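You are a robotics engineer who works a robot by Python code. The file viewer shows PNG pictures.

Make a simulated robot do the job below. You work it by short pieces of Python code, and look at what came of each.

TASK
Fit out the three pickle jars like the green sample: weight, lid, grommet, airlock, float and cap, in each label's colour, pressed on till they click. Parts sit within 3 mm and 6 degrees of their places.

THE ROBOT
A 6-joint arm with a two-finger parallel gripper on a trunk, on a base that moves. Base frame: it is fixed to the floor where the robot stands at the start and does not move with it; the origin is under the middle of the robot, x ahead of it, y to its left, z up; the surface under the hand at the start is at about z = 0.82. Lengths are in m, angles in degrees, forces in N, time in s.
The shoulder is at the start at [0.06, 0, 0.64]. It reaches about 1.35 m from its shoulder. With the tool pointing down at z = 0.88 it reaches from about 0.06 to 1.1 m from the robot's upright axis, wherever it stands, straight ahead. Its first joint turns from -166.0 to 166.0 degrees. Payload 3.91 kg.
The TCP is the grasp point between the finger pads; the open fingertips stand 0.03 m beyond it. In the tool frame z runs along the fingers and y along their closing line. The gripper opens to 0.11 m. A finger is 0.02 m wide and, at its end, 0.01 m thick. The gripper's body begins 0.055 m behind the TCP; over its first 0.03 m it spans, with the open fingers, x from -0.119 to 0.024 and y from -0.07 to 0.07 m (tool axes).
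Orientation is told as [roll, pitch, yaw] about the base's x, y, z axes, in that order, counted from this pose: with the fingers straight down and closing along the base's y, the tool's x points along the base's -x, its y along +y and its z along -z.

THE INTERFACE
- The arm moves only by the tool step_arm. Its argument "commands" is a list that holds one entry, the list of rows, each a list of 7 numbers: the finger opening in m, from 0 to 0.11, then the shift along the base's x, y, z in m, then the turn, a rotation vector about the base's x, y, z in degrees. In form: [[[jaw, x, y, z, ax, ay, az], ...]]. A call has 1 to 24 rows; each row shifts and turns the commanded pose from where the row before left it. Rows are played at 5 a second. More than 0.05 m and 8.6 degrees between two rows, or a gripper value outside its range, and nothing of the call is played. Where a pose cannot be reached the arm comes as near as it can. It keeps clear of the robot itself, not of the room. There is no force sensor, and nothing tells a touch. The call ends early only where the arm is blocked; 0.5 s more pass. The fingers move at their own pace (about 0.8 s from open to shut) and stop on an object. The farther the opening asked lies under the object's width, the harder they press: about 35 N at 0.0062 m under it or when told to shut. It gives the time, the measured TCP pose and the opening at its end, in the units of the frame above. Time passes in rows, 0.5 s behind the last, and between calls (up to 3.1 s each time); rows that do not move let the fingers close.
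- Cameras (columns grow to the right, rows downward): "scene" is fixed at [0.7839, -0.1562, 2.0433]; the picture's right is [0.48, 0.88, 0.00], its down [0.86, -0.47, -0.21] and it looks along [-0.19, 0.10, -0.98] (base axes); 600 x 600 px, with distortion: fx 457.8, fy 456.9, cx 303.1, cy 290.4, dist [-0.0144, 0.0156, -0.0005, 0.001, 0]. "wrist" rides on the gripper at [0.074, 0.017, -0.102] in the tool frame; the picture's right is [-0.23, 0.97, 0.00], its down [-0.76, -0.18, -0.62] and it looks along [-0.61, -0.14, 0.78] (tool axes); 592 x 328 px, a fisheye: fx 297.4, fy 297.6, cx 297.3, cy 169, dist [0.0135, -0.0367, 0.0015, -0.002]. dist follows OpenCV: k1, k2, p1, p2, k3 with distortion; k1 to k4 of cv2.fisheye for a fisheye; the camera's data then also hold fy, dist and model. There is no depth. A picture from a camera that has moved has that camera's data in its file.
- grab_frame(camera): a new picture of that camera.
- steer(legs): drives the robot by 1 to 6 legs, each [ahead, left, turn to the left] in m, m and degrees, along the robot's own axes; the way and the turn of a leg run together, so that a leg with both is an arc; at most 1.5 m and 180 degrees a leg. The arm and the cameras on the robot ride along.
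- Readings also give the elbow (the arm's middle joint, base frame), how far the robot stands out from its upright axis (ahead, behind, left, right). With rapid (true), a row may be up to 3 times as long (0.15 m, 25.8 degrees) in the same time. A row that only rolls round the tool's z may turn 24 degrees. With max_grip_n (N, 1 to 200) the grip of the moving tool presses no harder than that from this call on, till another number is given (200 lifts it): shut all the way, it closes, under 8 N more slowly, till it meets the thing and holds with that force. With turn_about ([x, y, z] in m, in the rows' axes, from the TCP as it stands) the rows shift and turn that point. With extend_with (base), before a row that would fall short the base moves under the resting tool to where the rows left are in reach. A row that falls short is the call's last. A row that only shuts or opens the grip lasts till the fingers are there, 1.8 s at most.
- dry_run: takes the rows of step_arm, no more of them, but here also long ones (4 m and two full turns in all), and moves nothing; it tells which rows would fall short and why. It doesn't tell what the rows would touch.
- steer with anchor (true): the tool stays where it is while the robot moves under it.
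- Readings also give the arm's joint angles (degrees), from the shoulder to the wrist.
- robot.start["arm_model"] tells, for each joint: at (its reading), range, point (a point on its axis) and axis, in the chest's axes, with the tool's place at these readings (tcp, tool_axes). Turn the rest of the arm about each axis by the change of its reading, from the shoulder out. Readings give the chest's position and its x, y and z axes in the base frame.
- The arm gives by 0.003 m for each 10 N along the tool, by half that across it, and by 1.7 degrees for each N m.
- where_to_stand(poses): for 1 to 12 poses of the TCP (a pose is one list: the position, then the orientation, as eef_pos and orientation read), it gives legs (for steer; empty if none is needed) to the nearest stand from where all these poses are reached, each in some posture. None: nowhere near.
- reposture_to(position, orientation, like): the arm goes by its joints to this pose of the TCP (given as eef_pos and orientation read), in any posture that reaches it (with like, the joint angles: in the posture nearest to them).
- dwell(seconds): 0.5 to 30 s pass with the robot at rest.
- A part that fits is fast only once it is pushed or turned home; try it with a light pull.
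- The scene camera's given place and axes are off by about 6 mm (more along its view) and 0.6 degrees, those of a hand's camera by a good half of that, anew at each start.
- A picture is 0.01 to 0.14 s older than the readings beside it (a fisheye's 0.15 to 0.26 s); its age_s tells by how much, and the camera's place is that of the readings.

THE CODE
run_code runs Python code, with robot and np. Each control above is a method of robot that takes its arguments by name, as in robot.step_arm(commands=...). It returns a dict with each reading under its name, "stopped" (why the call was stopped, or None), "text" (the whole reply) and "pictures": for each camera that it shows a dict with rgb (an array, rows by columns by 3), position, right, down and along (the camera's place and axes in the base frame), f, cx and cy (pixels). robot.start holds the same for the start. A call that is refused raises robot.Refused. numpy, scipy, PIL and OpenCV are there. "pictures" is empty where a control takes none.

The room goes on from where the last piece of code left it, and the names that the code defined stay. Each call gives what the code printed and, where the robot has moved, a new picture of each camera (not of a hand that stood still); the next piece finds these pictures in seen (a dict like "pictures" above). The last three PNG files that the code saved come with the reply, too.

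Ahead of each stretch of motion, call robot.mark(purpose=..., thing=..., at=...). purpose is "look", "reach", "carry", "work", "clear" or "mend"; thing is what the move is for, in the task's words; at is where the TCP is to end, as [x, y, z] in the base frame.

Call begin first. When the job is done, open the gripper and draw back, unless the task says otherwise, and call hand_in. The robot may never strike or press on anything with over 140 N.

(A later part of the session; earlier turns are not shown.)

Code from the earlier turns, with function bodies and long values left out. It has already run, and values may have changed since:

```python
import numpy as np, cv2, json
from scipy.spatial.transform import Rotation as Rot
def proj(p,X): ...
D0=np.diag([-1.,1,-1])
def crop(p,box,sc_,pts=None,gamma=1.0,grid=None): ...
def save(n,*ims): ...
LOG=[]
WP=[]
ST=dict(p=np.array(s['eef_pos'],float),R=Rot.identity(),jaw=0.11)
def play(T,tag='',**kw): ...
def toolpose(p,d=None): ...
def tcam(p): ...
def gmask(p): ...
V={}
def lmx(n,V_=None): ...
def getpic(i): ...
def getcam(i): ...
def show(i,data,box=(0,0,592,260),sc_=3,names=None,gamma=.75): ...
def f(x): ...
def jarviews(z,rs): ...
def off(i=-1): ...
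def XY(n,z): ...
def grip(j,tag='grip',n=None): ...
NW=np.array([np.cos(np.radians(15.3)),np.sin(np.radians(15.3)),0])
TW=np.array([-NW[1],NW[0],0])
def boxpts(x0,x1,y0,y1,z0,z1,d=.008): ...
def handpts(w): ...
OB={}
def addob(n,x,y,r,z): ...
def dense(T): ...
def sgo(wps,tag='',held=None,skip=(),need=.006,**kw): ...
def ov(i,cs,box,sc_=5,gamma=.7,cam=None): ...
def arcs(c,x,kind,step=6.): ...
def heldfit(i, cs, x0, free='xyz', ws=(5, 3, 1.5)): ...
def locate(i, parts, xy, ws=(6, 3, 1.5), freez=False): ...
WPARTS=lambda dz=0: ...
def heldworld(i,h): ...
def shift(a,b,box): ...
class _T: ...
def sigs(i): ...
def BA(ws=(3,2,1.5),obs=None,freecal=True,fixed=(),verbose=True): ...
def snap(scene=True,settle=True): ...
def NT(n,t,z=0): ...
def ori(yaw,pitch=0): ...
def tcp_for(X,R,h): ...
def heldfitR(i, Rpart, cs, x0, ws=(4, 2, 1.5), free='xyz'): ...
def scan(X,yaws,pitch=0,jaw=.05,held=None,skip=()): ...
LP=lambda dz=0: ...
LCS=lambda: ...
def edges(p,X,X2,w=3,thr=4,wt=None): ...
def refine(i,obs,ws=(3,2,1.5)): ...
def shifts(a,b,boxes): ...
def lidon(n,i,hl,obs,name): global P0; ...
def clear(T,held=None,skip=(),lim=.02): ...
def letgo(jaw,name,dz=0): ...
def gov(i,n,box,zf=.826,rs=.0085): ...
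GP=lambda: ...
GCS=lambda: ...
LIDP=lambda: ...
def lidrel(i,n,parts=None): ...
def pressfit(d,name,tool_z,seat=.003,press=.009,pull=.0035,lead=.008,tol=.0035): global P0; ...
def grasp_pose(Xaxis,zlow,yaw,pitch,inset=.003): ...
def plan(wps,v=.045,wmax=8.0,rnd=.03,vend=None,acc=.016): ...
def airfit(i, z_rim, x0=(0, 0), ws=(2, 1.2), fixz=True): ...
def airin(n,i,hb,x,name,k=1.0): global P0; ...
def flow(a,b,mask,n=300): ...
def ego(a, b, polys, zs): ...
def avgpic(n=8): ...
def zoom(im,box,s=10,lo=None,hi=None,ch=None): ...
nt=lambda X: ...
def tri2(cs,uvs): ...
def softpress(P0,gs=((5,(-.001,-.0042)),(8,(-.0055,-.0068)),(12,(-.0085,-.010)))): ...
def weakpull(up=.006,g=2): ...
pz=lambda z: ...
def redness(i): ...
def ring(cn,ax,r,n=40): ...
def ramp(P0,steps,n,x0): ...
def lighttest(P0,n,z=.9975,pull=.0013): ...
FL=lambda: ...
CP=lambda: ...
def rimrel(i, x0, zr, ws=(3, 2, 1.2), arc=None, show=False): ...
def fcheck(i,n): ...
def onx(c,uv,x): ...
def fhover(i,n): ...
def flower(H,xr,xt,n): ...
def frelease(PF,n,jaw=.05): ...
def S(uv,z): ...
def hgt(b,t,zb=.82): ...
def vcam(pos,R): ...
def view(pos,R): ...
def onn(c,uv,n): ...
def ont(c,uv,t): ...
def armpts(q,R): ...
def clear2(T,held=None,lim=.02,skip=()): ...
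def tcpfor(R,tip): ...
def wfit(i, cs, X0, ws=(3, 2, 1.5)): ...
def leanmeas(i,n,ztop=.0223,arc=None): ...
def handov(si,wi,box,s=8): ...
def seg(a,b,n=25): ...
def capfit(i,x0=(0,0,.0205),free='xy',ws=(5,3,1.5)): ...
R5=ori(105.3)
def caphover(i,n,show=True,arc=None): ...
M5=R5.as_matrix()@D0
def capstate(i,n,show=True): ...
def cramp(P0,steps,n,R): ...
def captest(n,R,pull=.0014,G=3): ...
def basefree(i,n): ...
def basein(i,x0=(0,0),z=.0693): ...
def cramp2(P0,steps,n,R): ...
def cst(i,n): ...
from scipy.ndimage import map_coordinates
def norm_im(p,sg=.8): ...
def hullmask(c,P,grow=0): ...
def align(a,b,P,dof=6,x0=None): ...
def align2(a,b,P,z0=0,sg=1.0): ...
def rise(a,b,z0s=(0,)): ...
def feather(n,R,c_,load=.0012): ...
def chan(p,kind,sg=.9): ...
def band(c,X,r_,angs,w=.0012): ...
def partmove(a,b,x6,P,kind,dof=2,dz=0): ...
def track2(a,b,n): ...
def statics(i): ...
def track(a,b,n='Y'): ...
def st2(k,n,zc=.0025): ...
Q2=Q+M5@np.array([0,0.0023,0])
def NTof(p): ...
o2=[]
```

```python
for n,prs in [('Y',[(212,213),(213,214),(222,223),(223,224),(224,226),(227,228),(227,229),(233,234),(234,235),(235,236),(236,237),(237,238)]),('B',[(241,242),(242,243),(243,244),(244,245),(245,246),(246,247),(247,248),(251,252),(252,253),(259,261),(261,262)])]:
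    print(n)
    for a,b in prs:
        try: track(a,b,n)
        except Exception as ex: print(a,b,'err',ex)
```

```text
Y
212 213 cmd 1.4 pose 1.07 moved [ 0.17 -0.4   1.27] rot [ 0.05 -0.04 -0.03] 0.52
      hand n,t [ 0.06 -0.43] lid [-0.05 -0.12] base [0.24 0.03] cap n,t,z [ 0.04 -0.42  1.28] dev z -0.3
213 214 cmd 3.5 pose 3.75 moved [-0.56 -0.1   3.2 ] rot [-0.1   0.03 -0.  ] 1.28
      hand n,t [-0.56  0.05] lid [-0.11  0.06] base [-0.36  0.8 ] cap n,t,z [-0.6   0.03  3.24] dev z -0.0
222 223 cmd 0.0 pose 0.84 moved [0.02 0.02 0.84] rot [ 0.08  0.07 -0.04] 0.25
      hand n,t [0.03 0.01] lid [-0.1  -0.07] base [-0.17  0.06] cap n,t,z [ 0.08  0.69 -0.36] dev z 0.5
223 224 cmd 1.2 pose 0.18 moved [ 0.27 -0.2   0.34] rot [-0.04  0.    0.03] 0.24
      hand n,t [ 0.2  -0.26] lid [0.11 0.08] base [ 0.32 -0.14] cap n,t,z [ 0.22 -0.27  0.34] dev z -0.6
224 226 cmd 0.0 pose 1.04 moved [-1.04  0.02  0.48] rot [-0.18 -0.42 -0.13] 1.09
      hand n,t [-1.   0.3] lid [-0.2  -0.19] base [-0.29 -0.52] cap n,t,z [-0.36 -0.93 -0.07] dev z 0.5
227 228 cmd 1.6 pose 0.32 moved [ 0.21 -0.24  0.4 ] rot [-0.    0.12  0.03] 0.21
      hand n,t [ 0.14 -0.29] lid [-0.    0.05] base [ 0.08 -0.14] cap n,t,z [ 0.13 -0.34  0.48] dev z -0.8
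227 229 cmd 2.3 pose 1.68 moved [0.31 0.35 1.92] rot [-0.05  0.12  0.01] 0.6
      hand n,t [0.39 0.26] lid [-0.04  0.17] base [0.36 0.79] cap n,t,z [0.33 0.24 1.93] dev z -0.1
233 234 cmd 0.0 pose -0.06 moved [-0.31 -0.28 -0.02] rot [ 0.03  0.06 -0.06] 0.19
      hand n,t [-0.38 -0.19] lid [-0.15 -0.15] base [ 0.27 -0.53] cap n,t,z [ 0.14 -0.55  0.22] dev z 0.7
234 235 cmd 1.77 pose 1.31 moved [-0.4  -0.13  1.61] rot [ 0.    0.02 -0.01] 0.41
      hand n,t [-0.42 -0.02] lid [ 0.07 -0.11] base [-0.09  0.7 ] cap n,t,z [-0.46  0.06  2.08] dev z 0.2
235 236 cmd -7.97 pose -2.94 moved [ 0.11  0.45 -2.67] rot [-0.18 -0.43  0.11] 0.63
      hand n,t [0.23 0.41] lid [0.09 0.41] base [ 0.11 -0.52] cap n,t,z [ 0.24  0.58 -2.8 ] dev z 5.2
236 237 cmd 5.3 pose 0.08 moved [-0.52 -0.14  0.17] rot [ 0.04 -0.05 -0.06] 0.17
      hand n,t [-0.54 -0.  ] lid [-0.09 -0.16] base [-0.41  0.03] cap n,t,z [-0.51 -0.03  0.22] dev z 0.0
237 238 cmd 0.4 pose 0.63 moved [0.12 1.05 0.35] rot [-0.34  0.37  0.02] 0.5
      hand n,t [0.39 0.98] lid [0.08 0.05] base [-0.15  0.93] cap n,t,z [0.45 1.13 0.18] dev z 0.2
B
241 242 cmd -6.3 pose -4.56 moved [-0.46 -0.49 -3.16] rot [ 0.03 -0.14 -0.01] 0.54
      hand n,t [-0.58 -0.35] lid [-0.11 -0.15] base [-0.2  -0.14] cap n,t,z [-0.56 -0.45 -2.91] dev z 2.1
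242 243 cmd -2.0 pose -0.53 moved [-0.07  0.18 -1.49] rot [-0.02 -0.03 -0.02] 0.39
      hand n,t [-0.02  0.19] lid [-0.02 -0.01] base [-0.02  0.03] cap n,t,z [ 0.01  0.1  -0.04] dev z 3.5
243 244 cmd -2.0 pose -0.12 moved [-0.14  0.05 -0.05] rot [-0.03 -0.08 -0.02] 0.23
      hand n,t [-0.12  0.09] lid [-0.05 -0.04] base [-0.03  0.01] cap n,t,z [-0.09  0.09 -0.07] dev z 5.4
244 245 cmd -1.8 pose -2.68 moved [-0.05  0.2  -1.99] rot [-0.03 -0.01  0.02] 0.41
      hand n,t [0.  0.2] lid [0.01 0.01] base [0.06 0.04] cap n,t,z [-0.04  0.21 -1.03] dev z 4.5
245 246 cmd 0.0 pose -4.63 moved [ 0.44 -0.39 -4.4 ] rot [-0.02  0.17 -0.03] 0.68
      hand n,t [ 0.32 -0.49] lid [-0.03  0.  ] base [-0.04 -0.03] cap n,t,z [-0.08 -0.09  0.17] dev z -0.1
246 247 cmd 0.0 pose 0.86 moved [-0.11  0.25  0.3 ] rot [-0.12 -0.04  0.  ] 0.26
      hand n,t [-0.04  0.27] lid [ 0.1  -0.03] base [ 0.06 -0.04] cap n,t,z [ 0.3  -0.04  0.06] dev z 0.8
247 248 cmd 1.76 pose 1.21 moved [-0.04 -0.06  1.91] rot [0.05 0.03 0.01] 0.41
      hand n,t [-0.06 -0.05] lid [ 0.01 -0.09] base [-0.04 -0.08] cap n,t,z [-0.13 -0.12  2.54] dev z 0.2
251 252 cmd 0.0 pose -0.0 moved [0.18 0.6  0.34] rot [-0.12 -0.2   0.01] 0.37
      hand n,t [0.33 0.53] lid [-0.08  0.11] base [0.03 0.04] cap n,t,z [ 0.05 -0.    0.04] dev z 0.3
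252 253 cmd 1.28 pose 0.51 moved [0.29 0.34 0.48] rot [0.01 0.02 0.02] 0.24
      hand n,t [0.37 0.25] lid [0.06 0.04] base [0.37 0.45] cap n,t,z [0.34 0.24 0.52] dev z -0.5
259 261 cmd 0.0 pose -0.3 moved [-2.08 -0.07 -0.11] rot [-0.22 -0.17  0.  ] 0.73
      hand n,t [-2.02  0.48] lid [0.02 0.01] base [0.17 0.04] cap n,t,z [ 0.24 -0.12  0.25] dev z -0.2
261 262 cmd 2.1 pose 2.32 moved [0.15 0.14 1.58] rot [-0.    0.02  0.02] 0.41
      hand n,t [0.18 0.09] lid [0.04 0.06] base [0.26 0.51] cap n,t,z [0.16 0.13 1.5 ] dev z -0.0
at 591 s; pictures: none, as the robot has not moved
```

```python
for n,prs in [('R',[(146,147),(147,148),(148,149),(149,150),(151,152),(152,153),(153,154),(154,155)]),('B',[(159,160),(160,161),(161,162),(162,163),(165,166),(166,167)]),('Y',[(172,173),(173,174),(174,175),(175,176),(177,178),(178,179),(179,180),(180,181),(181,182)])]:
    print(n)
    for a,b in prs:
        try: track2(a,b,n)
        except Exception as ex: print(a,b,'err',ex)
```

```text
R
146 147 cmd -6.5 pose -4.27 moved [ 0.09  0.31 -3.56] rot [-0.03 -0.   -0.04] 0.64
      hand n,t [0.17 0.27] lid [-0.08 -0.  ] base [0.83 1.71] rim [-1.13 -1.76] tube [1.16 3.33]
147 148 cmd -2.0 pose -0.51 moved [ 0.16 -0.01 -0.63] rot [-0.03  0.07 -0.01] 0.26
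      hand n,t [ 0.15 -0.05] lid [-0.04 -0.06] base [ 0.14 -0.06] rim [ 0.17 -0.01] tube [ 0.21 -0.05]
148 149 cmd -2.4 pose -3.26 moved [-0.24 -0.1  -2.95] rot [ 0.04 -0.27 -0.03] 0.38
      hand n,t [-0.26 -0.03] lid [-0.06  0.04] base [-0.23 -0.06] rim [-0.23  0.05] tube [-0.28 -0.08]
149 150 cmd -2.6 pose 0.52 moved [-0.01  0.19 -0.31] rot [-0.06 -0.16  0.  ] 0.41
      hand n,t [0.04 0.19] lid [0.03 0.12] base [0.1  0.19] rim [0.08 0.25] tube [0.15 0.09]
151 152 cmd 0.0 pose 0.12 moved [ 0.4  -0.12  0.27] rot [ 0.08  0.33 -0.01] 0.56
      hand n,t [ 0.35 -0.22] lid [ 0.14 -0.14] base [ 0.1  -0.17] rim [ 0.31 -0.39] tube [ 0.21 -0.28]
152 153 cmd 1.3 pose 1.06 moved [ 0.11 -0.28  0.04] rot [0.03 0.06 0.01] 0.24
      hand n,t [ 0.03 -0.29] lid [ 0.02 -0.23] base [ 0.02 -0.25] rim [ 0.   -0.34] tube [ 0.01 -0.37]
153 154 cmd 0.8 pose 0.06 moved [-0.13  0.1   0.06] rot [-0.03 -0.01  0.02] 0.17
      hand n,t [-0.1   0.13] lid [-0.06  0.11] base [-0.12  0.12] rim [-0.2   0.09] tube [-0.2   0.09]
154 155 cmd 0.0 pose 2.68 moved [0.06 0.02 2.09] rot [-0.04  0.07  0.01] 0.63
      hand n,t [0.06 0.  ] lid [0.05 0.19] base [0.02 0.45] rim [0.06 0.68] tube [0.23 1.  ]
B
159 160 cmd -7.0 pose -2.94 moved [ 0.15  0.44 -2.36] rot [-0.11 -0.01 -0.02] 0.61
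      hand n,t [0.26 0.39] lid [0.18 0.04] base [0.42 1.24] rim [0.54 1.69] tube [0.78 2.07]
160 161 cmd -2.0 pose -1.94 moved [ 0.44 -0.03 -1.78] rot [-0.15  0.06 -0.17] 0.57
      hand n,t [ 0.42 -0.15] lid [ 0.3  -0.18] base [ 0.4  -0.06] rim [0.46 0.22] tube [0.55 0.08]
161 162 cmd -2.4 pose -0.79 moved [ 0.35  0.06 -1.4 ] rot [-0.06  0.03 -0.08] 0.39
      hand n,t [ 0.35 -0.03] lid [ 0.31 -0.1 ] base [ 0.31 -0.03] rim [ 0.38 -0.01] tube [ 0.26 -0.16]
162 163 cmd -2.6 pose -0.3 moved [ 0.03  0.06 -0.26] rot [-0.03 -0.07 -0.04] 0.37
      hand n,t [0.05 0.05] lid [0.07 0.  ] base [0.08 0.02] rim [0.12 0.11] tube [0.07 0.19]
165 166 cmd 1.3 pose 0.0 moved [0.17 0.04 0.03] rot [-0.01  0.03 -0.02] 0.19
      hand n,t [ 0.17 -0.01] lid [ 0.14 -0.03] base [ 0.14 -0.02] rim [ 0.17 -0.02] tube [0.17 0.02]
166 167 cmd 0.0 pose 1.63 moved [-0.46  0.52  2.42] rot [-0.06 -0.02  0.07] 0.74
      hand n,t [-0.31  0.62] lid [-0.46  0.08] base [-0.59  0.22] rim [-0.54  0.14] tube [-0.66  0.15]
Y
172 173 cmd -7.0 pose -4.79 moved [-0.25 -0.55 -3.59] rot [ 0.03 -0.2  -0.06] 0.56
      hand n,t [-0.39 -0.46] lid [-0.31 -0.27] base [0.17 0.92] rim [0.11 2.15] tube [0.45 2.47]
173 174 cmd -2.0 pose -2.05 moved [-0.63 -0.15 -1.  ] rot [-0.1  -0.11 -0.05] 0.48
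      hand n,t [-0.64  0.02] lid [ 0.07 -0.01] base [-0.43  0.12] rim [-0.64  0.37] tube [-0.51  0.43]
174 175 cmd -2.4 pose -0.45 moved [-0.11  0.19 -0.99] rot [-0.05 -0.02  0.01] 0.45
      hand n,t [-0.06  0.21] lid [-0.09  0.06] base [-0.1   0.04] rim [-0.17  0.19] tube [-0.27 -0.08]
175 176 cmd -2.6 pose -1.34 moved [-0.27  0.04 -0.71] rot [-0.1  -0.25 -0.03] 0.49
      hand n,t [-0.25  0.11] lid [-0.14  0.01] base [-0.16  0.05] rim [-0.33  0.16] tube [-0.17  0.08]
177 178 cmd 0.0 pose 0.2 moved [ 0.47 -0.19  2.09] rot [0.05 0.26 0.01] 0.35
      hand n,t [ 0.4  -0.31] lid [0.23 0.02] base [0.19 0.18] rim [ 0.38 -0.07] tube [0.22 0.12]
178 179 cmd 1.4 pose 1.12 moved [0.11 0.7  1.19] rot [ 0.05 -0.03 -0.05] 0.55
      hand n,t [0.29 0.64] lid [ 0.34 -0.03] base [ 0.33 -0.2 ] rim [ 0.37 -0.29] tube [ 0.39 -0.27]
179 180 cmd 0.0 pose 0.1 moved [-0.05 -0.44  0.09] rot [ 0.04 -0.14 -0.06] 0.43
      hand n,t [-0.17 -0.41] lid [-0.11 -0.3 ] base [-0.09 -0.44] rim [-0.24 -0.58] tube [-0.13 -0.52]
180 181 cmd 1.2 pose 0.21 moved [ 0.46 -0.18  0.18] rot [-0.02  0.01 -0.01] 0.58
      hand n,t [ 0.4  -0.29] lid [ 0.31 -0.22] base [ 0.47 -0.26] rim [ 0.45 -0.41] tube [ 0.52 -0.4 ]
181 182 cmd 0.0 pose 2.47 moved [ 0.06 -0.06  2.16] rot [0.03 0.08 0.05] 0.67
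      hand n,t [ 0.04 -0.07] lid [-0.28  0.35] base [-0.34  0.58] rim [-0.29  0.59] tube [-0.37  1.02]
at 591 s; pictures: none, as the robot has not moved
```

```python
def off(k,n):
    X,rel,q=lidrel(k,n,LIDP()[:3]);t,R=toolpose(WP[k])
    zb=rel[2]-.0261
    x,E,q2=heldfit(k,[(0,V['ra'],180+np.arange(-70,71,4.),None)],(rel[0],rel[1],zb),free='xy',ws=(2,1.5,1.2))
    d=x-rel
    return np.round(d[:2]*1e3,2),round(rel[2],4),q,round(float(q2),2)
for n,ks in [('R',[150,151,152,153,154,155,198,199,200]),('B',[163,164,165,166,167,191,192,193,240,241,242,244,245,246,247,248,249,250,251,252,253,256,257,258,259,260,261,262]),('Y',[176,177,178,180,181,182,185,186,187,188,189,204,205,206,207,208,209,210,211,212,213,222,226,233,237,238])]:
    for k in ks:
        try: print(n,k,WP[k]['e']['t'],*off(k,n))
        except Exception as ex: print(n,k,'err',ex)
```

```text
R 150 367.4 [-0.29  0.05] 0.0503 0.37 0.08
R 151 369.4 [-0.5   0.14] 0.0507 0.28 0.17
R 152 371.7 [-0.5  -0.13] 0.0511 0.37 0.08
R 153 372.9 [-0.51 -0.25] 0.051 0.35 0.18
R 154 373.7 [-0.5  -0.28] 0.051 0.31 0.16
R 155 375.0 [-0.42 -0.07] 0.0535 0.37 0.18
R 198 474.0 [ 3.33 -0.35] 0.1456 0.24 0.08
R 199 476.0 [0.19 1.  ] 0.1141 0.29 0.29
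R 200 477.4 [1.46 0.39] 0.1126 0.34 0.32
B 163 391.6 [ 0.07 -0.08] 0.0519 0.29 0.1
B 164 393.0 [-0.24  0.31] 0.0477 0.27 0.17
B 165 395.2 [-0.04 -0.  ] 0.0503 0.36 0.07
B 166 396.2 [ 0.08 -0.07] 0.0499 0.27 0.08
B 167 396.9 [-0.16 -0.07] 0.0533 0.35 0.19
B 191 451.4 [-0.14  0.19] 0.1459 0.19 0.08
B 192 453.5 [0.05 0.23] 0.1126 0.24 0.07
B 193 454.9 [-0.16  0.25] 0.1124 0.24 0.18
B 240 547.2 [ 0.1 -0.3] 0.1353 0.14 0.09
B 241 549.4 [ 0.08 -0.25] 0.1109 0.25 0.08
B 242 550.8 [ 0.06 -0.3 ] 0.1075 0.24 0.19
B 244 552.9 [ 0.06 -0.35] 0.1056 0.24 0.17
B 245 554.0 [ 0.1  -0.38] 0.1034 0.22 0.12
B 246 555.5 [ 0.03 -0.21] 0.0992 0.25 0.2
B 247 557.3 [ 0.03 -0.35] 0.099 0.24 0.16
B 248 558.8 [ 0.02 -0.19] 0.1012 0.24 0.17
B 249 561.4 [ 0.09 -0.04] 0.0969 0.23 0.15
B 250 562.5 [ 0.01 -0.07] 0.0953 0.23 0.12
B 251 563.7 [0.08 0.05] 0.0882 0.15 0.2
B 252 566.0 [ 0.11 -0.07] 0.0886 0.15 0.19
B 253 567.3 [-0.34 -0.38] 0.0891 0.14 0.18
B 256 573.0 [-0.03 -0.64] 0.0898 0.24 0.15
B 257 577.9 [ 0.07 -0.56] 0.1222 0.15 0.12
B 258 582.3 [ 0.26 -0.39] 0.1208 0.13 0.07
B 259 585.0 [ 0.16 -0.41] 0.107 0.16 0.07
B 260 587.4 [ 0.18 -0.87] 0.1063 0.19 0.17
B 261 588.9 [ 0.27 -0.61] 0.1069 0.25 0.13
B 262 590.5 [-0.13 -0.72] 0.1084 0.24 0.21
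Y 176 413.9 [-0.26  0.09] 0.0517 0.18 0.2
Y 177 415.5 [-0.24  0.01] 0.0487 0.22 0.2
Y 178 416.8 [-0.13 -0.08] 0.0506 0.27 0.3
Y 180 419.3 [-0.19 -0.  ] 0.0516 0.25 0.33
Y 181 420.6 [-0.1   0.22] 0.0514 0.24 0.33
Y 182 421.2 [-0.26  0.08] 0.0545 0.24 0.32
Y 185 431.8 [-0.24  0.45] 0.1453 0.17 0.2
Y 186 433.7 [-0.33  0.15] 0.1142 0.26 0.19
Y 187 435.3 [-0.37  0.3 ] 0.1125 0.24 0.07
Y 188 439.9 [0.03 0.08] 0.1122 0.16 0.17
Y 189 441.8 [ 0.02 -0.27] 0.1197 0.18 0.17
Y 204 493.5 [-0.06  0.03] 0.1352 0.14 0.07
Y 205 495.2 [-0.16  0.22] 0.1155 0.14 0.18
Y 206 496.9 [-0.18  0.21] 0.1079 0.14 0.17
Y 207 497.7 [-0.02  0.43] 0.1068 0.25 0.07
Y 208 498.4 [-0.23  0.44] 0.1049 0.14 0.16
Y 209 498.9 [-0.2   0.22] 0.1039 0.25 0.16
Y 210 499.5 [-0.21  0.33] 0.1029 0.13 0.09
Y 211 500.3 [-0.08  0.41] 0.0956 0.24 0.17
Y 212 501.8 [-0.24  0.43] 0.0959 0.24 0.22
Y 213 502.9 [-0.45  0.1 ] 0.0974 0.21 0.17
Y 222 513.7 [-0.51 -0.14] 0.0851 0.25 0.17
Y 226 517.4 [ 0.08 -0.37] 0.0867 0.26 0.08
Y 233 529.6 [-0.3   0.14] 0.0802 0.29 0.13
Y 237 535.4 [ 0.17 -0.11] 0.0794 0.29 0.23
Y 238 536.7 [-0.53  0.3 ] 0.0796 0.26 0.2
at 591 s; pictures: none, as the robot has not moved
```

```python
SB=Q2.copy()
robot.mark(purpose='mend',thing='blue grommet',at=[0.8255,-0.0486,1.0625])
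zs=[.006,.016,.034,.055,.068,.070,.066,.052,.036,.024,.016,.0115,.0095]
play([(SB+[0,0,z],R5,0.) for z in zs],'lift clear, back',max_grip_n=4)
i=snap(scene=False);st2(i,'B',.0205);print(off(i,'B'))
save('a.png',crop(WP[i],(205,5,375,200),5,grid=10,gamma=.9))
```

```text
[262] lift clear, back t=593.5 rows=13 pos=[ 0.8263 -0.0491  1.0617] dev_mm=[-2.1 -1.4 -1.3] ori=[  0.1   0.2 105.4] w=0.0446 j=[3.6, 17.1, 0.0, 69.5, -0.2, 93.3, -109.1] 
pic 263 s63 tool=[ 0.8259 -0.0489  1.0631] dev_mm=[-2.5 -1.2  0.1] rot=[-0.23  0.09  0.08] w=0.0446
263 lid [-0.0004  0.0005  0.1165] 0.15 cap [0.0001 0.0003 0.0204] 0.15 base (array([-0.0003,  0.0002,  0.0799]), 0.21) lid-cap 0.0961
(array([1.05, 0.97]), np.float64(0.1165), 0.15, 0.29)
at 594 s; pictures: scene, wrist, a.png
```

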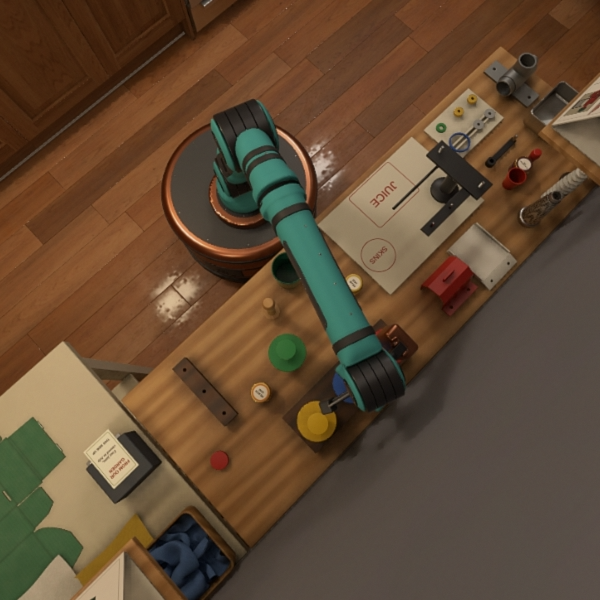

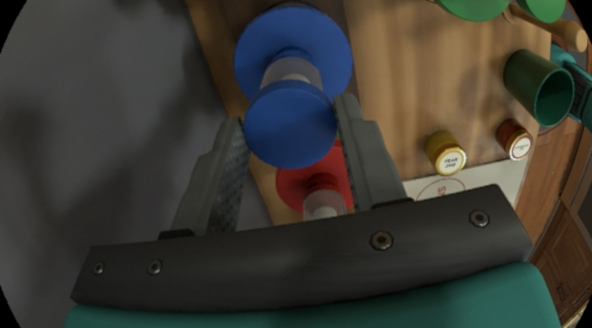

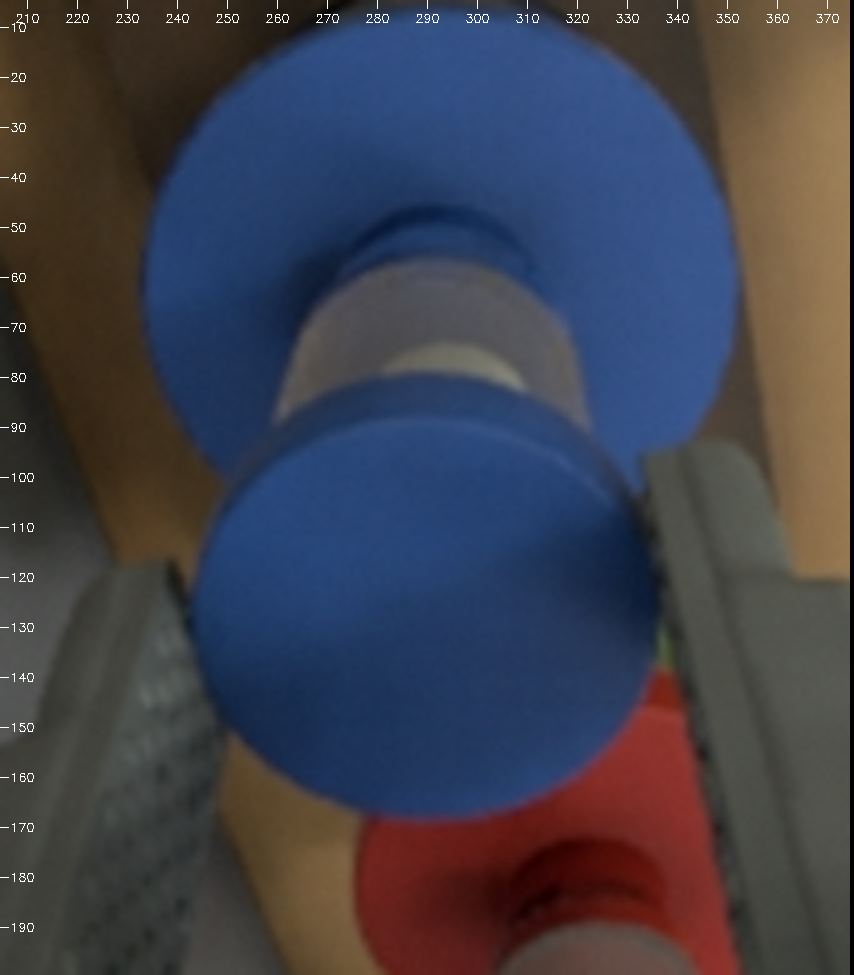

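```python
ims=[crop(WP[k],(255,40,330,110),6,grid=10,gamma=.8) for k in (246,256,259,260,262,263)]
print(type(ims[0]))
ims=[np.array(m) for m in ims]
save('a.png',np.vstack([np.hstack(ims[:3]),np.hstack(ims[3:])]))
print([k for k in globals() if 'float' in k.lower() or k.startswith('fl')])
```

```text
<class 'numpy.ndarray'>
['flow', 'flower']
at 594 s; pictures: a.png
```

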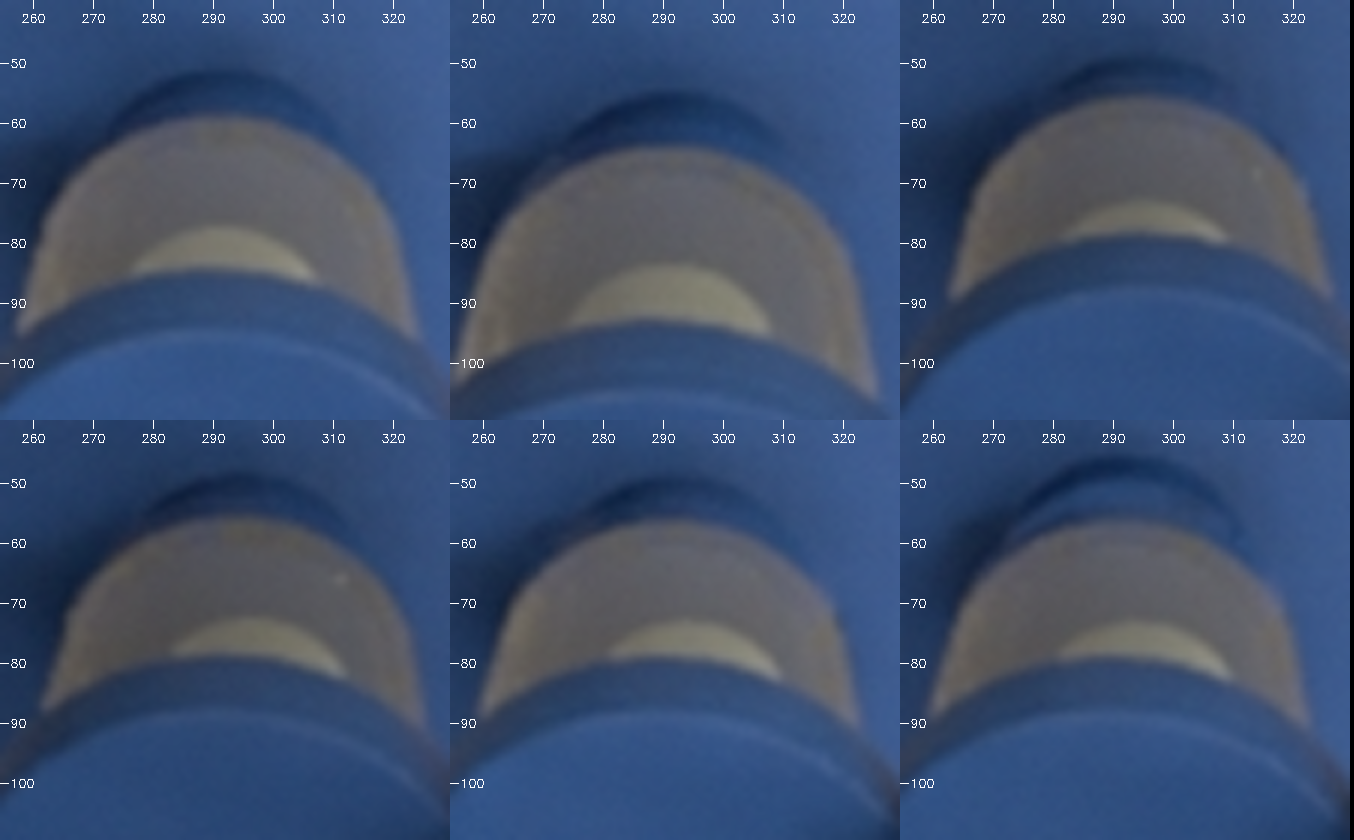

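```python
def floatoff(k,zc,show=False,dz=.0485):
    c_=capfit(k,(0,0,zc),'xyz',(3,2,1.5))[0];b=basein(k,x0=c_[:2],z=c_[2]+.0595)[0]
    cam=tcam(WP[k]);im=WP[k]['rgb'].astype(float);yl=(im[...,0]+im[...,1])/2-im[...,2]
    ax=b+(c_-b)*(.0595-dz)/.0595
    best=None;a=np.radians(np.arange(-42,43,4.));v=cam['position'][:2]-ax[:2];a0=np.arctan2(v[1],v[0])
    for dx in np.arange(-.005,.0051,.0002):
        for dy in np.arange(-.005,.0051,.0002):
            f=lambda r_:map_coordinates(yl,proj(cam,np.c_[ax[0]+dx+r_*np.cos(a0+a),ax[1]+dy+r_*np.sin(a0+a),np.full(len(a),ax[2])])[:,::-1].T,order=1).mean()
            s=f(.0094)-f(.0106)
            if best is None or s>best[0]:best=(s,dx,dy)
    return np.round([best[1]*1e3,best[2]*1e3,best[0]],1)
for k,zc in [(246,.013),(247,.013),(251,.0025),(252,.0025),(256,.0027),(259,.0205),(260,.0205),(261,.0205),(263,.0205)]:print('B',k,floatoff(k,zc))
for k in [211,212,222,223,226,227,233,234,238]:
    zc=lidrel(k,'Y',LIDP()[:3])[1][2]-.086;print('Y',k,floatoff(k,zc))
for a,b in [(86,87),(87,88),(115,116),(116,117),(124,125),(125,126),(81,82),(82,83),(107,108),(110,111),(75,76),(79,80)]:
    try: track2(a,b,'R')
    except Exception as ex: print(a,b,'err',ex)
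```

```text
B 246 [0.6 0.8 9.4]
B 247 [0.8 0.6 9.7]
B 251 [0.6 0.6 8.4]
B 252 [0.6 0.8 9.6]
B 256 [0.8 0.4 9.6]
B 259 [0.8 0.8 7.6]
B 260 [0.8 2.  8.6]
B 261 [0.8 2.2 8.2]
B 263 [1.  1.8 8.5]
Y 211 [-3.2 -0.8 28.7]
Y 212 [-3.2 -0.4 29.9]
Y 222 [-5.  -0.6 29.3]
Y 223 [-5.  -2.  27.6]
Y 226 [-4.6 -0.4 30.6]
Y 227 [-5.  -0.2 30. ]
Y 233 [-5.  -2.  29.7]
Y 234 [-5.  -2.2 31.2]
Y 238 [-5.  -2.8 30.1]
86 87 cmd 5.6 pose -7.2 moved [-0.01 -0.02 -6.52] rot [-0.09  0.35 -0.01] 0.99
      hand n,t [-0.02 -0.02] lid [0.18 0.25] base [-0.56 -0.49] rim [-0.34 -0.95] tube [-0.6  -1.15]
87 88 cmd 5.0 pose 4.88 moved [ 0.31 -0.07  3.91] rot [ 0.06  0.07 -0.02] 0.73
      hand n,t [ 0.28 -0.15] lid [-0.08 -0.26] base [-0.24 -1.66] rim [-0.27 -3.02] tube [-0.66 -3.77]
115 116 cmd 5.3 pose 0.09 moved [ 0.08 -0.29 -0.01] rot [-0.1  -0.12  0.03] 0.35
      hand n,t [-0.   -0.31] lid [-0.07  0.18] base [ 0.14 -0.35] rim [-0.09 -0.29] tube [-0.06 -0.56]
116 117 cmd 5.0 pose 4.74 moved [-0.54  0.25  4.98] rot [ 0.02 -0.04  0.03] 0.66
      hand n,t [-0.45  0.38] lid [-0.01 -0.02] base [2.56 1.73] rim [-1.18 -3.35] tube [ 2.06 -1.47]
124 125 cmd 0.0 pose 0.26 moved [ 0.28 -0.04  0.12] rot [-0.    0.12  0.  ] 0.22
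      hand n,t [ 0.26 -0.12] lid [ 0.05 -0.02] base [ 0.26 -0.02] rim [0.38 0.01] tube [0.34 0.04]
125 126 cmd 4.0 pose 3.02 moved [0.31 0.3  3.77] rot [ 0.    0.11 -0.01] 0.61
      hand n,t [0.37 0.21] lid [ 0.1 -0.1] base [-0.22 -1.3 ] rim [-0.3 -2.8] tube [-5.09  3.47]
81 82 cmd 0.0 pose 0.37 moved [0.95 0.67 0.11] rot [0.   0.12 0.03] 0.35
      hand n,t [1.09 0.4 ] lid [0.03 0.25] base [0.04 0.09] rim [0.52 0.09] tube [0.5  0.14]
82 83 cmd 5.0 pose 6.19 moved [ 0.37 -0.48  4.96] rot [ 0.06  0.14 -0.06] 0.87
      hand n,t [ 0.23 -0.56] lid [-0.13 -0.5 ] base [-0.26 -2.12] rim [-0.38 -3.43] tube [-3.78  0.01]
107 108 cmd 0.0 pose -0.09 moved [ 0.02 -0.04 -0.03] rot [-0.01 -0.01 -0.  ] 0.11
      hand n,t [ 0.01 -0.04] lid [-0.01 -0.03] base [ 0.02 -0.07] rim [ 0.01 -0.04] tube [-0.01 -0.03]
110 111 cmd 0.0 pose 0.55 moved [ 0.11 -0.08 -0.49] rot [0.01 0.07 0.  ] 0.4
      hand n,t [ 0.09 -0.11] lid [0.02 0.01] base [-0.09 -0.08] rim [ 0.07 -0.33] tube [ 0.11 -0.25]
75 76 cmd 10.03 pose -0.6 moved [ 0.4   0.3  -0.77] rot [-0.06  0.31  0.01] 0.55
      hand n,t [0.46 0.18] lid [0.31 0.05] base [-0.06 -0.86] rim [ 0.25 -1.44] tube [-0.16 -1.68]
79 80 cmd -3.1 pose -0.04 moved [ 0.19 -0.04 -0.02] rot [ 0.01  0.04 -0.01] 0.09
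      hand n,t [ 0.17 -0.09] lid [ 0.13 -0.05] base [ 0.11 -0.03] rim [ 0.18 -0.1 ] tube [ 0.21 -0.05]
at 594 s; pictures: none, as the robot has not moved
```

```python
robot.mark(purpose='mend',thing='blue grommet',at=[0.8255,-0.0486,1.068])
play([(SB+[0,0,z],R5,0.) for z in (.008,.006,.004,.0022,.0008)],'enter',max_grip_n=4)
i=snap(scene=False);l,c_,b=st2(i,'B',.0205)
if l[2]-c_[2]<.089:
    P0=ST['p'].copy();PB=np.r_[P0[:2]+(M5@np.array([-0.0002,0.0002,0]))[:2],1.0630]
    T=[(P0,R5,.058),(P0,R5,.058),(P0+[0,0,.004],R5,.058),(P0+[0,0,.011],R5,.058),(PB+[0,0,.008],R5,.055),(PB+[0,0,.009],R5,.03),(PB+[0,0,.008],R5,0.),(PB+[0,0,.007],R5,0.),(PB+[0,0,.006],R5,0.)]
    play(T,'over',max_grip_n=30)
    i=snap(scene=False);st2(i,'B',.0345);print(off(i,'B'))
save('a.png',crop(WP[i],(205,5,375,200),5,grid=10,gamma=.9))
```

```text
[263] enter t=595.2 rows=5 pos=[ 0.8257 -0.0497  1.0548] dev_mm=[-2.7 -2.   0.5] ori=[  0.1   0.2 105.4] w=0.0446 j=[3.6, 17.0, 0.0, 70.5, -0.2, 92.3, -109.1] 
pic 264 s63 tool=[ 0.8256 -0.0487  1.0552] dev_mm=[-2.8 -1.   0.9] rot=[-0.23  0.11  0.06] w=0.0446
264 lid [-0.0006  0.0005  0.108 ] 0.24 cap [0.0001 0.0003 0.0205] 0.13 base (array([-0.0002,  0.0002,  0.08  ]), 0.16) lid-cap 0.0875
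[264] over t=599.7 rows=9 pos=[ 0.826  -0.0487  1.0692] dev_mm=[-2.2 -1.1  0.2] ori=[  0.1  -0.1 105.3] w=0.0 j=[3.7, 17.2, 0.0, 68.7, 0.2, 94.0, -109.1] 
pic 265 s63 tool=[ 0.8255 -0.0496  1.0686] dev_mm=[-2.7 -2.  -0.4] rot=[0.12 0.15 0.03] w=0.0
265 lid [0.     0.0005 0.1222] 0.16 cap [0.0004 0.0006 0.0336] 0.13 base (array([0.0004, 0.0002, 0.0931]), 0.19) lid-cap 0.0886
(array([-0.38, -0.51]), np.float64(0.1222), 0.16, 0.22)
at 600 s; pictures: scene, wrist, a.png
```

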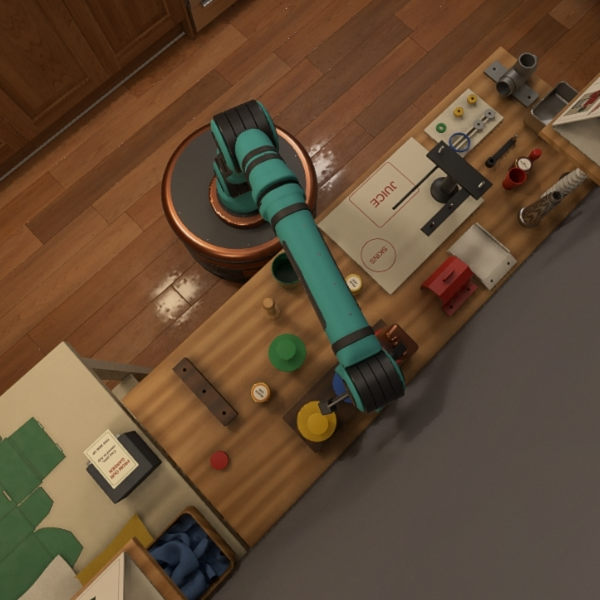

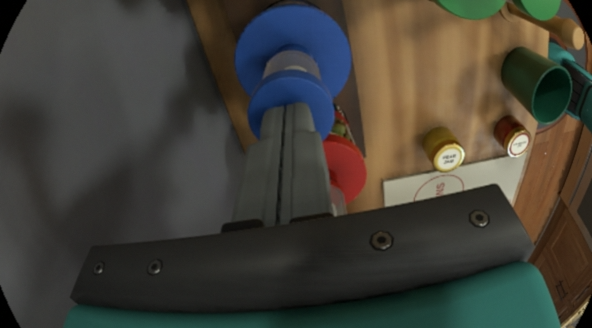

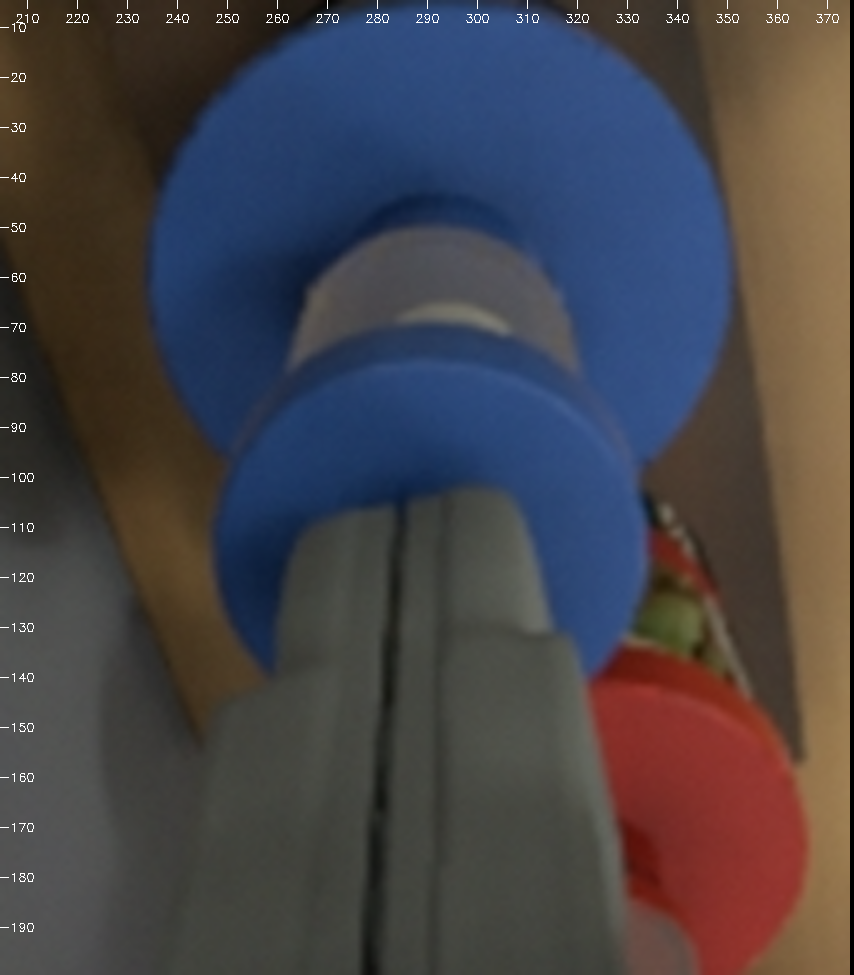

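```python
PB=ST['p'].copy();PB[2]=0
robot.mark(purpose='work',thing='blue grommet',at=[0.8255,-0.0490,1.062])
zs=[1.066,1.0635,1.0615,1.0595,1.0575,1.0555,1.0535,1.0515,1.050,1.0488]+[1.0488]*6+[1.051,1.054,1.057,1.060,1.0635,1.068]
play([(PB+[0,0,z],R5,0.) for z in zs],'press')
i=snap(scene=False)
st2(i,'B',.0345);print(off(i,'B'))
track(i-1,i,'B')
save('a.png',crop(WP[i],(205,5,375,200),5,grid=10,gamma=.9))
```

```text
[265] press t=605.0 rows=22 pos=[ 0.8254 -0.0486  1.0675] dev_mm=[-2.8 -1.  -0.5] ori=[  0.1  -0.2 105.3] w=0.0 j=[3.7, 17.2, 0.0, 68.8, 0.2, 93.8, -109.2] 
pic 266 s63 tool=[ 0.8256 -0.0485  1.0681] dev_mm=[-2.6 -1.   0.1] rot=[0.1  0.12 0.04] w=0.0
266 lid [0.0003 0.0012 0.1212] 0.14 cap [0.0002 0.0013 0.0344] 0.15 base (array([0.0004, 0.0009, 0.0939]), 0.14) lid-cap 0.0867
(array([-0.15, -0.3 ]), np.float64(0.1212), 0.14, 0.12)
265 266 cmd -1.0 pose -0.53 moved [ 0.65  0.28 -0.98] rot [-0.01  0.01 -0.01] 0.39
      hand n,t [0.7 0.1] lid [ 0.03 -0.05] base [-0.2  -0.34] cap n,t,z [ 0.99  1.8  -5.42] dev z 0.1
at 606 s; pictures: scene, wrist, a.png
```

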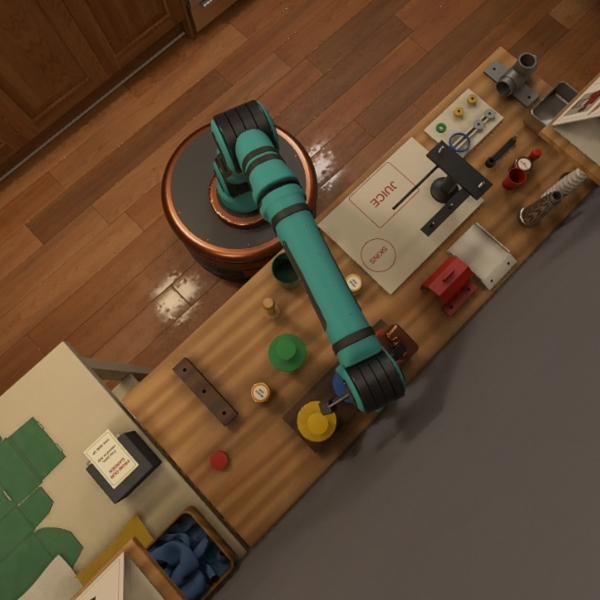

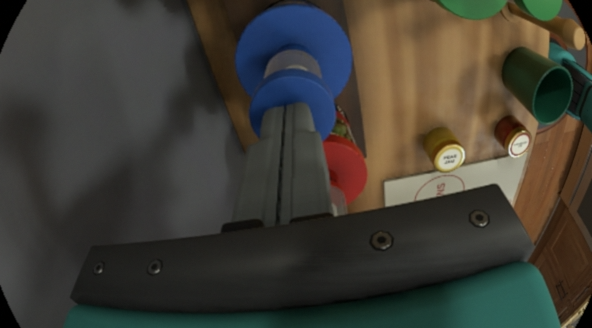

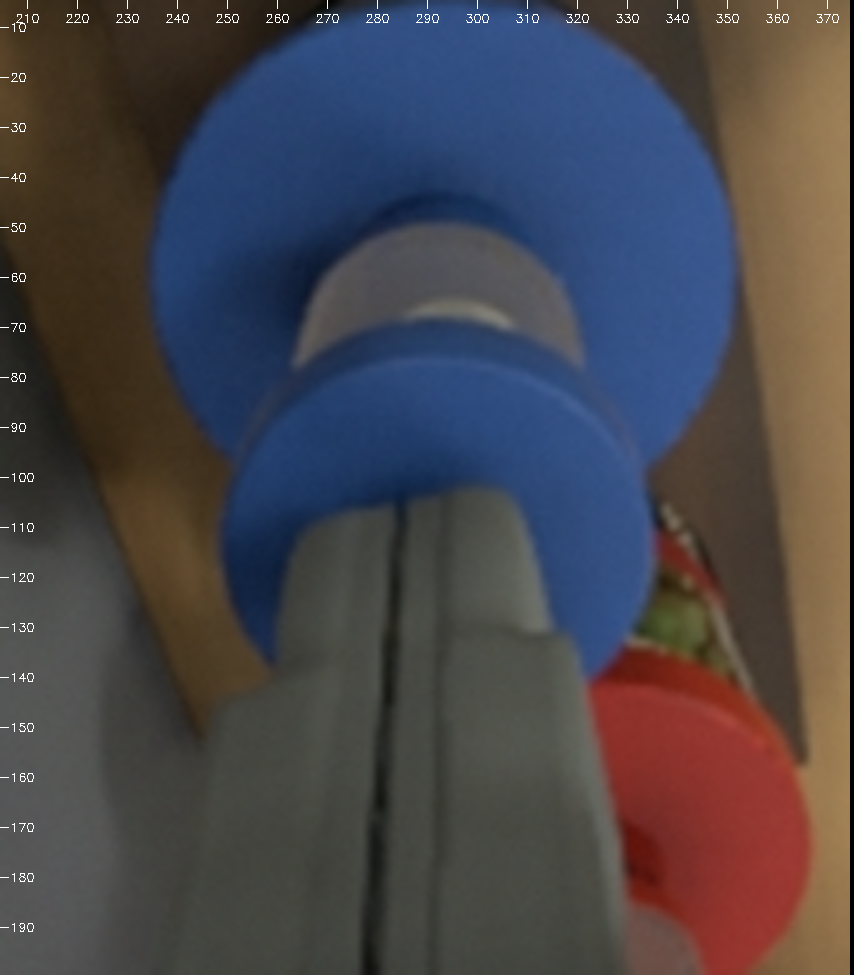

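```python
print({k:v for k,v in OB.items()})
XB=lidrel(266,'B',LIDP()[:3])[0];print(XB)
def rolled(a): return Rot.from_rotvec(np.radians(a)*TW)*R5
for a in (7,-7): print(a,(rolled(a).as_matrix()@D0)[:,2]@NW)
```

```text
{'jY': (0.8586, -0.1632, 0.045, 0.948), 'jB': (0.8252, -0.0475, 0.045, 0.948), 'jR': (np.float64(0.7949171571748104), np.float64(0.06876513139546514), 0.045, 0.948), 'smp': (0.687, -0.146, 0.046, 0.94), 'smptop': (0.687, -0.146, 0.023, 1.028), 'jam': (0.7345, -0.2545, 0.026, 0.872), 'box1': (0.69, -0.62, 0.06, 0.897), 'box2': (0.745, -0.61, 0.06, 0.897), 'guard0': (np.float64(0.7312449423998527), np.float64(0.2829855724496147), 0.03, 0.885), 'guardb0': (np.float64(0.7746500262304535), np.float64(0.2948598596980565), 0.025, 0.865), 'guard1': (np.float64(0.7233287509008915), np.float64(0.31192229500334867), 0.03, 0.885), 'guardb1': (np.float64(0.7667338347314924), np.float64(0.3237965822517904), 0.025, 0.865), 'guard2': (np.float64(0.7154125594019303), np.float64(0.3408590175570826), 0.03, 0.885), 'guardb2': (np.float64(0.7588176432325311), np.float64(0.3527333048055244), 0.025, 0.865), 'guardh': (np.float64(0.7142109228162442), np.float64(0.30735444966677933), 0.02, 0.903), 'pestle': (0.563, -0.1305, 0.016, 0.966), 'mug': (np.float64(0.49978629231026855), np.float64(-0.04069689010022291), 0.042, 0.925), 'jam2': (np.float64(0.6097987630108324), np.float64(0.09183443273463375), np.float64(0.023427497176829903), np.float64(0.8716730371818024)), 'jam3': (np.float64(0.48165434975663485), np.float64(0.06132444036044757), 0.027, 0.865), 'jBc': (np.float64(0.8259971865347759), np.float64(-0.04681728158233523), 0.016, 0.967), 'basket0': (np.float64(0.9398273696554628), np.float64(-0.5552573917271311), 0.04, np.float64(0.887174998041269)), 'basket1': (np.float64(0.9880552405783527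), np.float64(-0.5420637392288624), 0.04, np.float64(0.887174998041269)), 'basket2': (np.float64(1.0362831115012425), np.float64(-0.5288700867305938), 0.04, np.float64(0.887174998041269)), 'jYc': (np.float64(0.8595930043851745), np.float64(-0.16294260562028923), 0.016, 0.967), 'jRc': (np.float64(0.7936261183661607), np.float64(0.06841550346014175), 0.016, 0.966), 'cR': (np.float64(0.8313295151407436), np.float64(-0.4238119352122432), 0.023, 0.832), 'rack0': (np.float64(0.5765422852873106), np.float64(-0.4021181334827931), 0.026, 0.848), 'rack1': (np.float64(0.6054790078410445), np.float64(-0.39420194198383196), 0.026, 0.848), 'rack2': (np.float64(0.6344157303947784), np.float64(-0.3862857504848708), 0.026, 0.848), 'rack3': (np.float64(0.6633524529485122), np.float64(-0.3783695589859096), 0.026, 0.848), 'rack4': (np.float64(0.6922891755022462), np.float64(-0.37045336748694846), 0.026, 0.848), 'rack5': (np.float64(0.72122589805598), np.float64(-0.36253717598798724), 0.026, 0.848), 'rack6': (np.float64(0.7501626206097141), np.float64(-0.354620984489026), 0.026, 0.848), 'tray0': (np.float64(0.8658478026844032), np.float64(-0.18819626081989677), 0.068, 0.846), 'tray1': (np.float64(0.8526541501861346), np.float64(-0.13996838989700688), 0.068, 0.846), 'tray2': (np.float64(0.8394604976878659), np.float64(-0.091740518974117), 0.068, 0.846), 'tray3': (np.float64(0.8262668451895973), np.float64(-0.04351264805122712), 0.068, 0.846), 'tray4': (np.float64(0.8130731926913286), np.float64(0.004715222871662789), 0.068, 0.846), 'tray5': (np.float64(0.79987954019306), np.float64(0.0529430937945527), 0.068, 0.846), 'tray6': (np.float64(0.7866858876947913), np.float64(0.10117096471744258), 0.068, 0.846), 'aRj': (0.7935, 0.0685, 0.019, 1.03), 'aBj': (0.8257, -0.0488, 0.019, 1.03), 'aYj': (0.8595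, -0.1642, 0.0225, 1.033)}
[ 0.8243 -0.0489  0.9469]
7 -0.12186934340514753
-7 0.12186934340514753
at 606 s; pictures: none, as the robot has not moved
```

```python
RL=rolled(-7);ML=RL.as_matrix()@D0
def tippose(A,gap,z=.969,R=None,jaw=.06,side=1):
    R=R or RL;M=R.as_matrix()@D0
    tip=np.r_[A[:2],z]+side*np.r_[(M[:,1]/np.linalg.norm(M[:2,1]))[:2],0]*(.0186+gap)
    return tip-M@np.array([0,side*jaw/2,.0293])
AB=Q2.copy()
Pt=tippose(AB,.002);print(Pt,Pt-AB)
P0=ST['p'].copy()
mid=np.r_[AB[:2]+NW[:2]*.001,1.03]
T=[(P0+[0,0,.001],R5,.03),(P0+[0,0,.001],R5,.06)]
_p,_j=ST['p'].copy(),ST['jaw'];ST['p']=P0+[0,0,.001];ST['jaw']=.06
T+=plan([(np.r_[AB[:2],1.055],rolled(-1),.06),(mid,rolled(-5),.06),(Pt+[0,0,.008]-NW*.001,RL,.06),(Pt,RL,.06)],v=.016,acc=.006,rnd=.01,wmax=3)
ST['p'],ST['jaw']=_p,_j
# clearance of both inner faces against cap and tube
for q,R,j in T[2:]:
    M=R.as_matrix()@D0;o=[]
    for s in(1,-1):
        zz=np.linspace(-.055,.0293,40);X=q+np.c_[0*zz,s*j/2+0*zz,zz]@M.T
        r_=np.abs((X-np.r_[AB[:2],0])@NW);need=np.where(X[:,2]>1.0335,-1,np.where(X[:,2]>1.021,.0225,.0188));o.append(round((r_-need).min()*1e3,1))
    print(np.round(q,4),o)
print(clear(dense(T),skip=('aBj','jB','jBc')))
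```

```text
[ 0.8338 -0.0462  1.0017] [ 0.0054  0.0015 -0.0518]
[ 0.8283 -0.0476  1.063 ] [np.float64(1029.9), np.float64(1029.5)]
[ 0.8286 -0.0477  1.0511] [np.float64(6.5), np.float64(8.2)]
[ 0.8293 -0.0475  1.0352] [np.float64(5.7), np.float64(8.7)]
[ 0.8312 -0.0469  1.0194] [np.float64(5.0), np.float64(9.2)]
[ 0.8331 -0.0464  1.0077] [np.float64(2.6), np.float64(9.7)]
[ 0.8338 -0.0462  1.0017] [np.float64(1.8), np.float64(9.6)]
{}
at 606 s; pictures: none, as the robot has not moved
```

```python
robot.mark(purpose='work',thing='blue grommet',at=[0.831,-0.0475,1.002])
play(T,'beside base',max_grip_n=30)
ia=snap(scene=False)
X,rel,q=lidrel(ia,'B',LIDP()[:3]);t,R=toolpose(WP[ia])
tip=t+R@np.array([0,WP[ia]['e']['w']/2,.0293]);print('lid',X,q,'tip',tip,'gap',round((((X-tip)@NW)-.0186)*1e3,2),'t off',round(((X-tip)@TW)*1e3,2))
save('a.png',crop(WP[ia],(200,20,400,250),4,grid=10,gamma=.85))
```

```text
[266] beside base t=608.0 rows=8 pos=[ 0.8311 -0.0482  1.0011] dev_mm=[-2.7 -2.  -0.6] ori=[ -6.9   0.  105.4] w=0.06 j=[4.2, 14.7, 0.0, 79.4, 2.3, 79.2, -109.9] 
pic 267 s63 tool=[ 0.8305 -0.0478  1.0014] dev_mm=[-3.3 -1.6 -0.4] rot=[-0.13  0.07  0.08] w=0.06
lid [ 0.8241 -0.0487  0.9463] 0.25 tip [ 0.8052 -0.0548  0.9687] gap 1.27 t off 0.88
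at 609 s; pictures: scene, wrist, a.png
```

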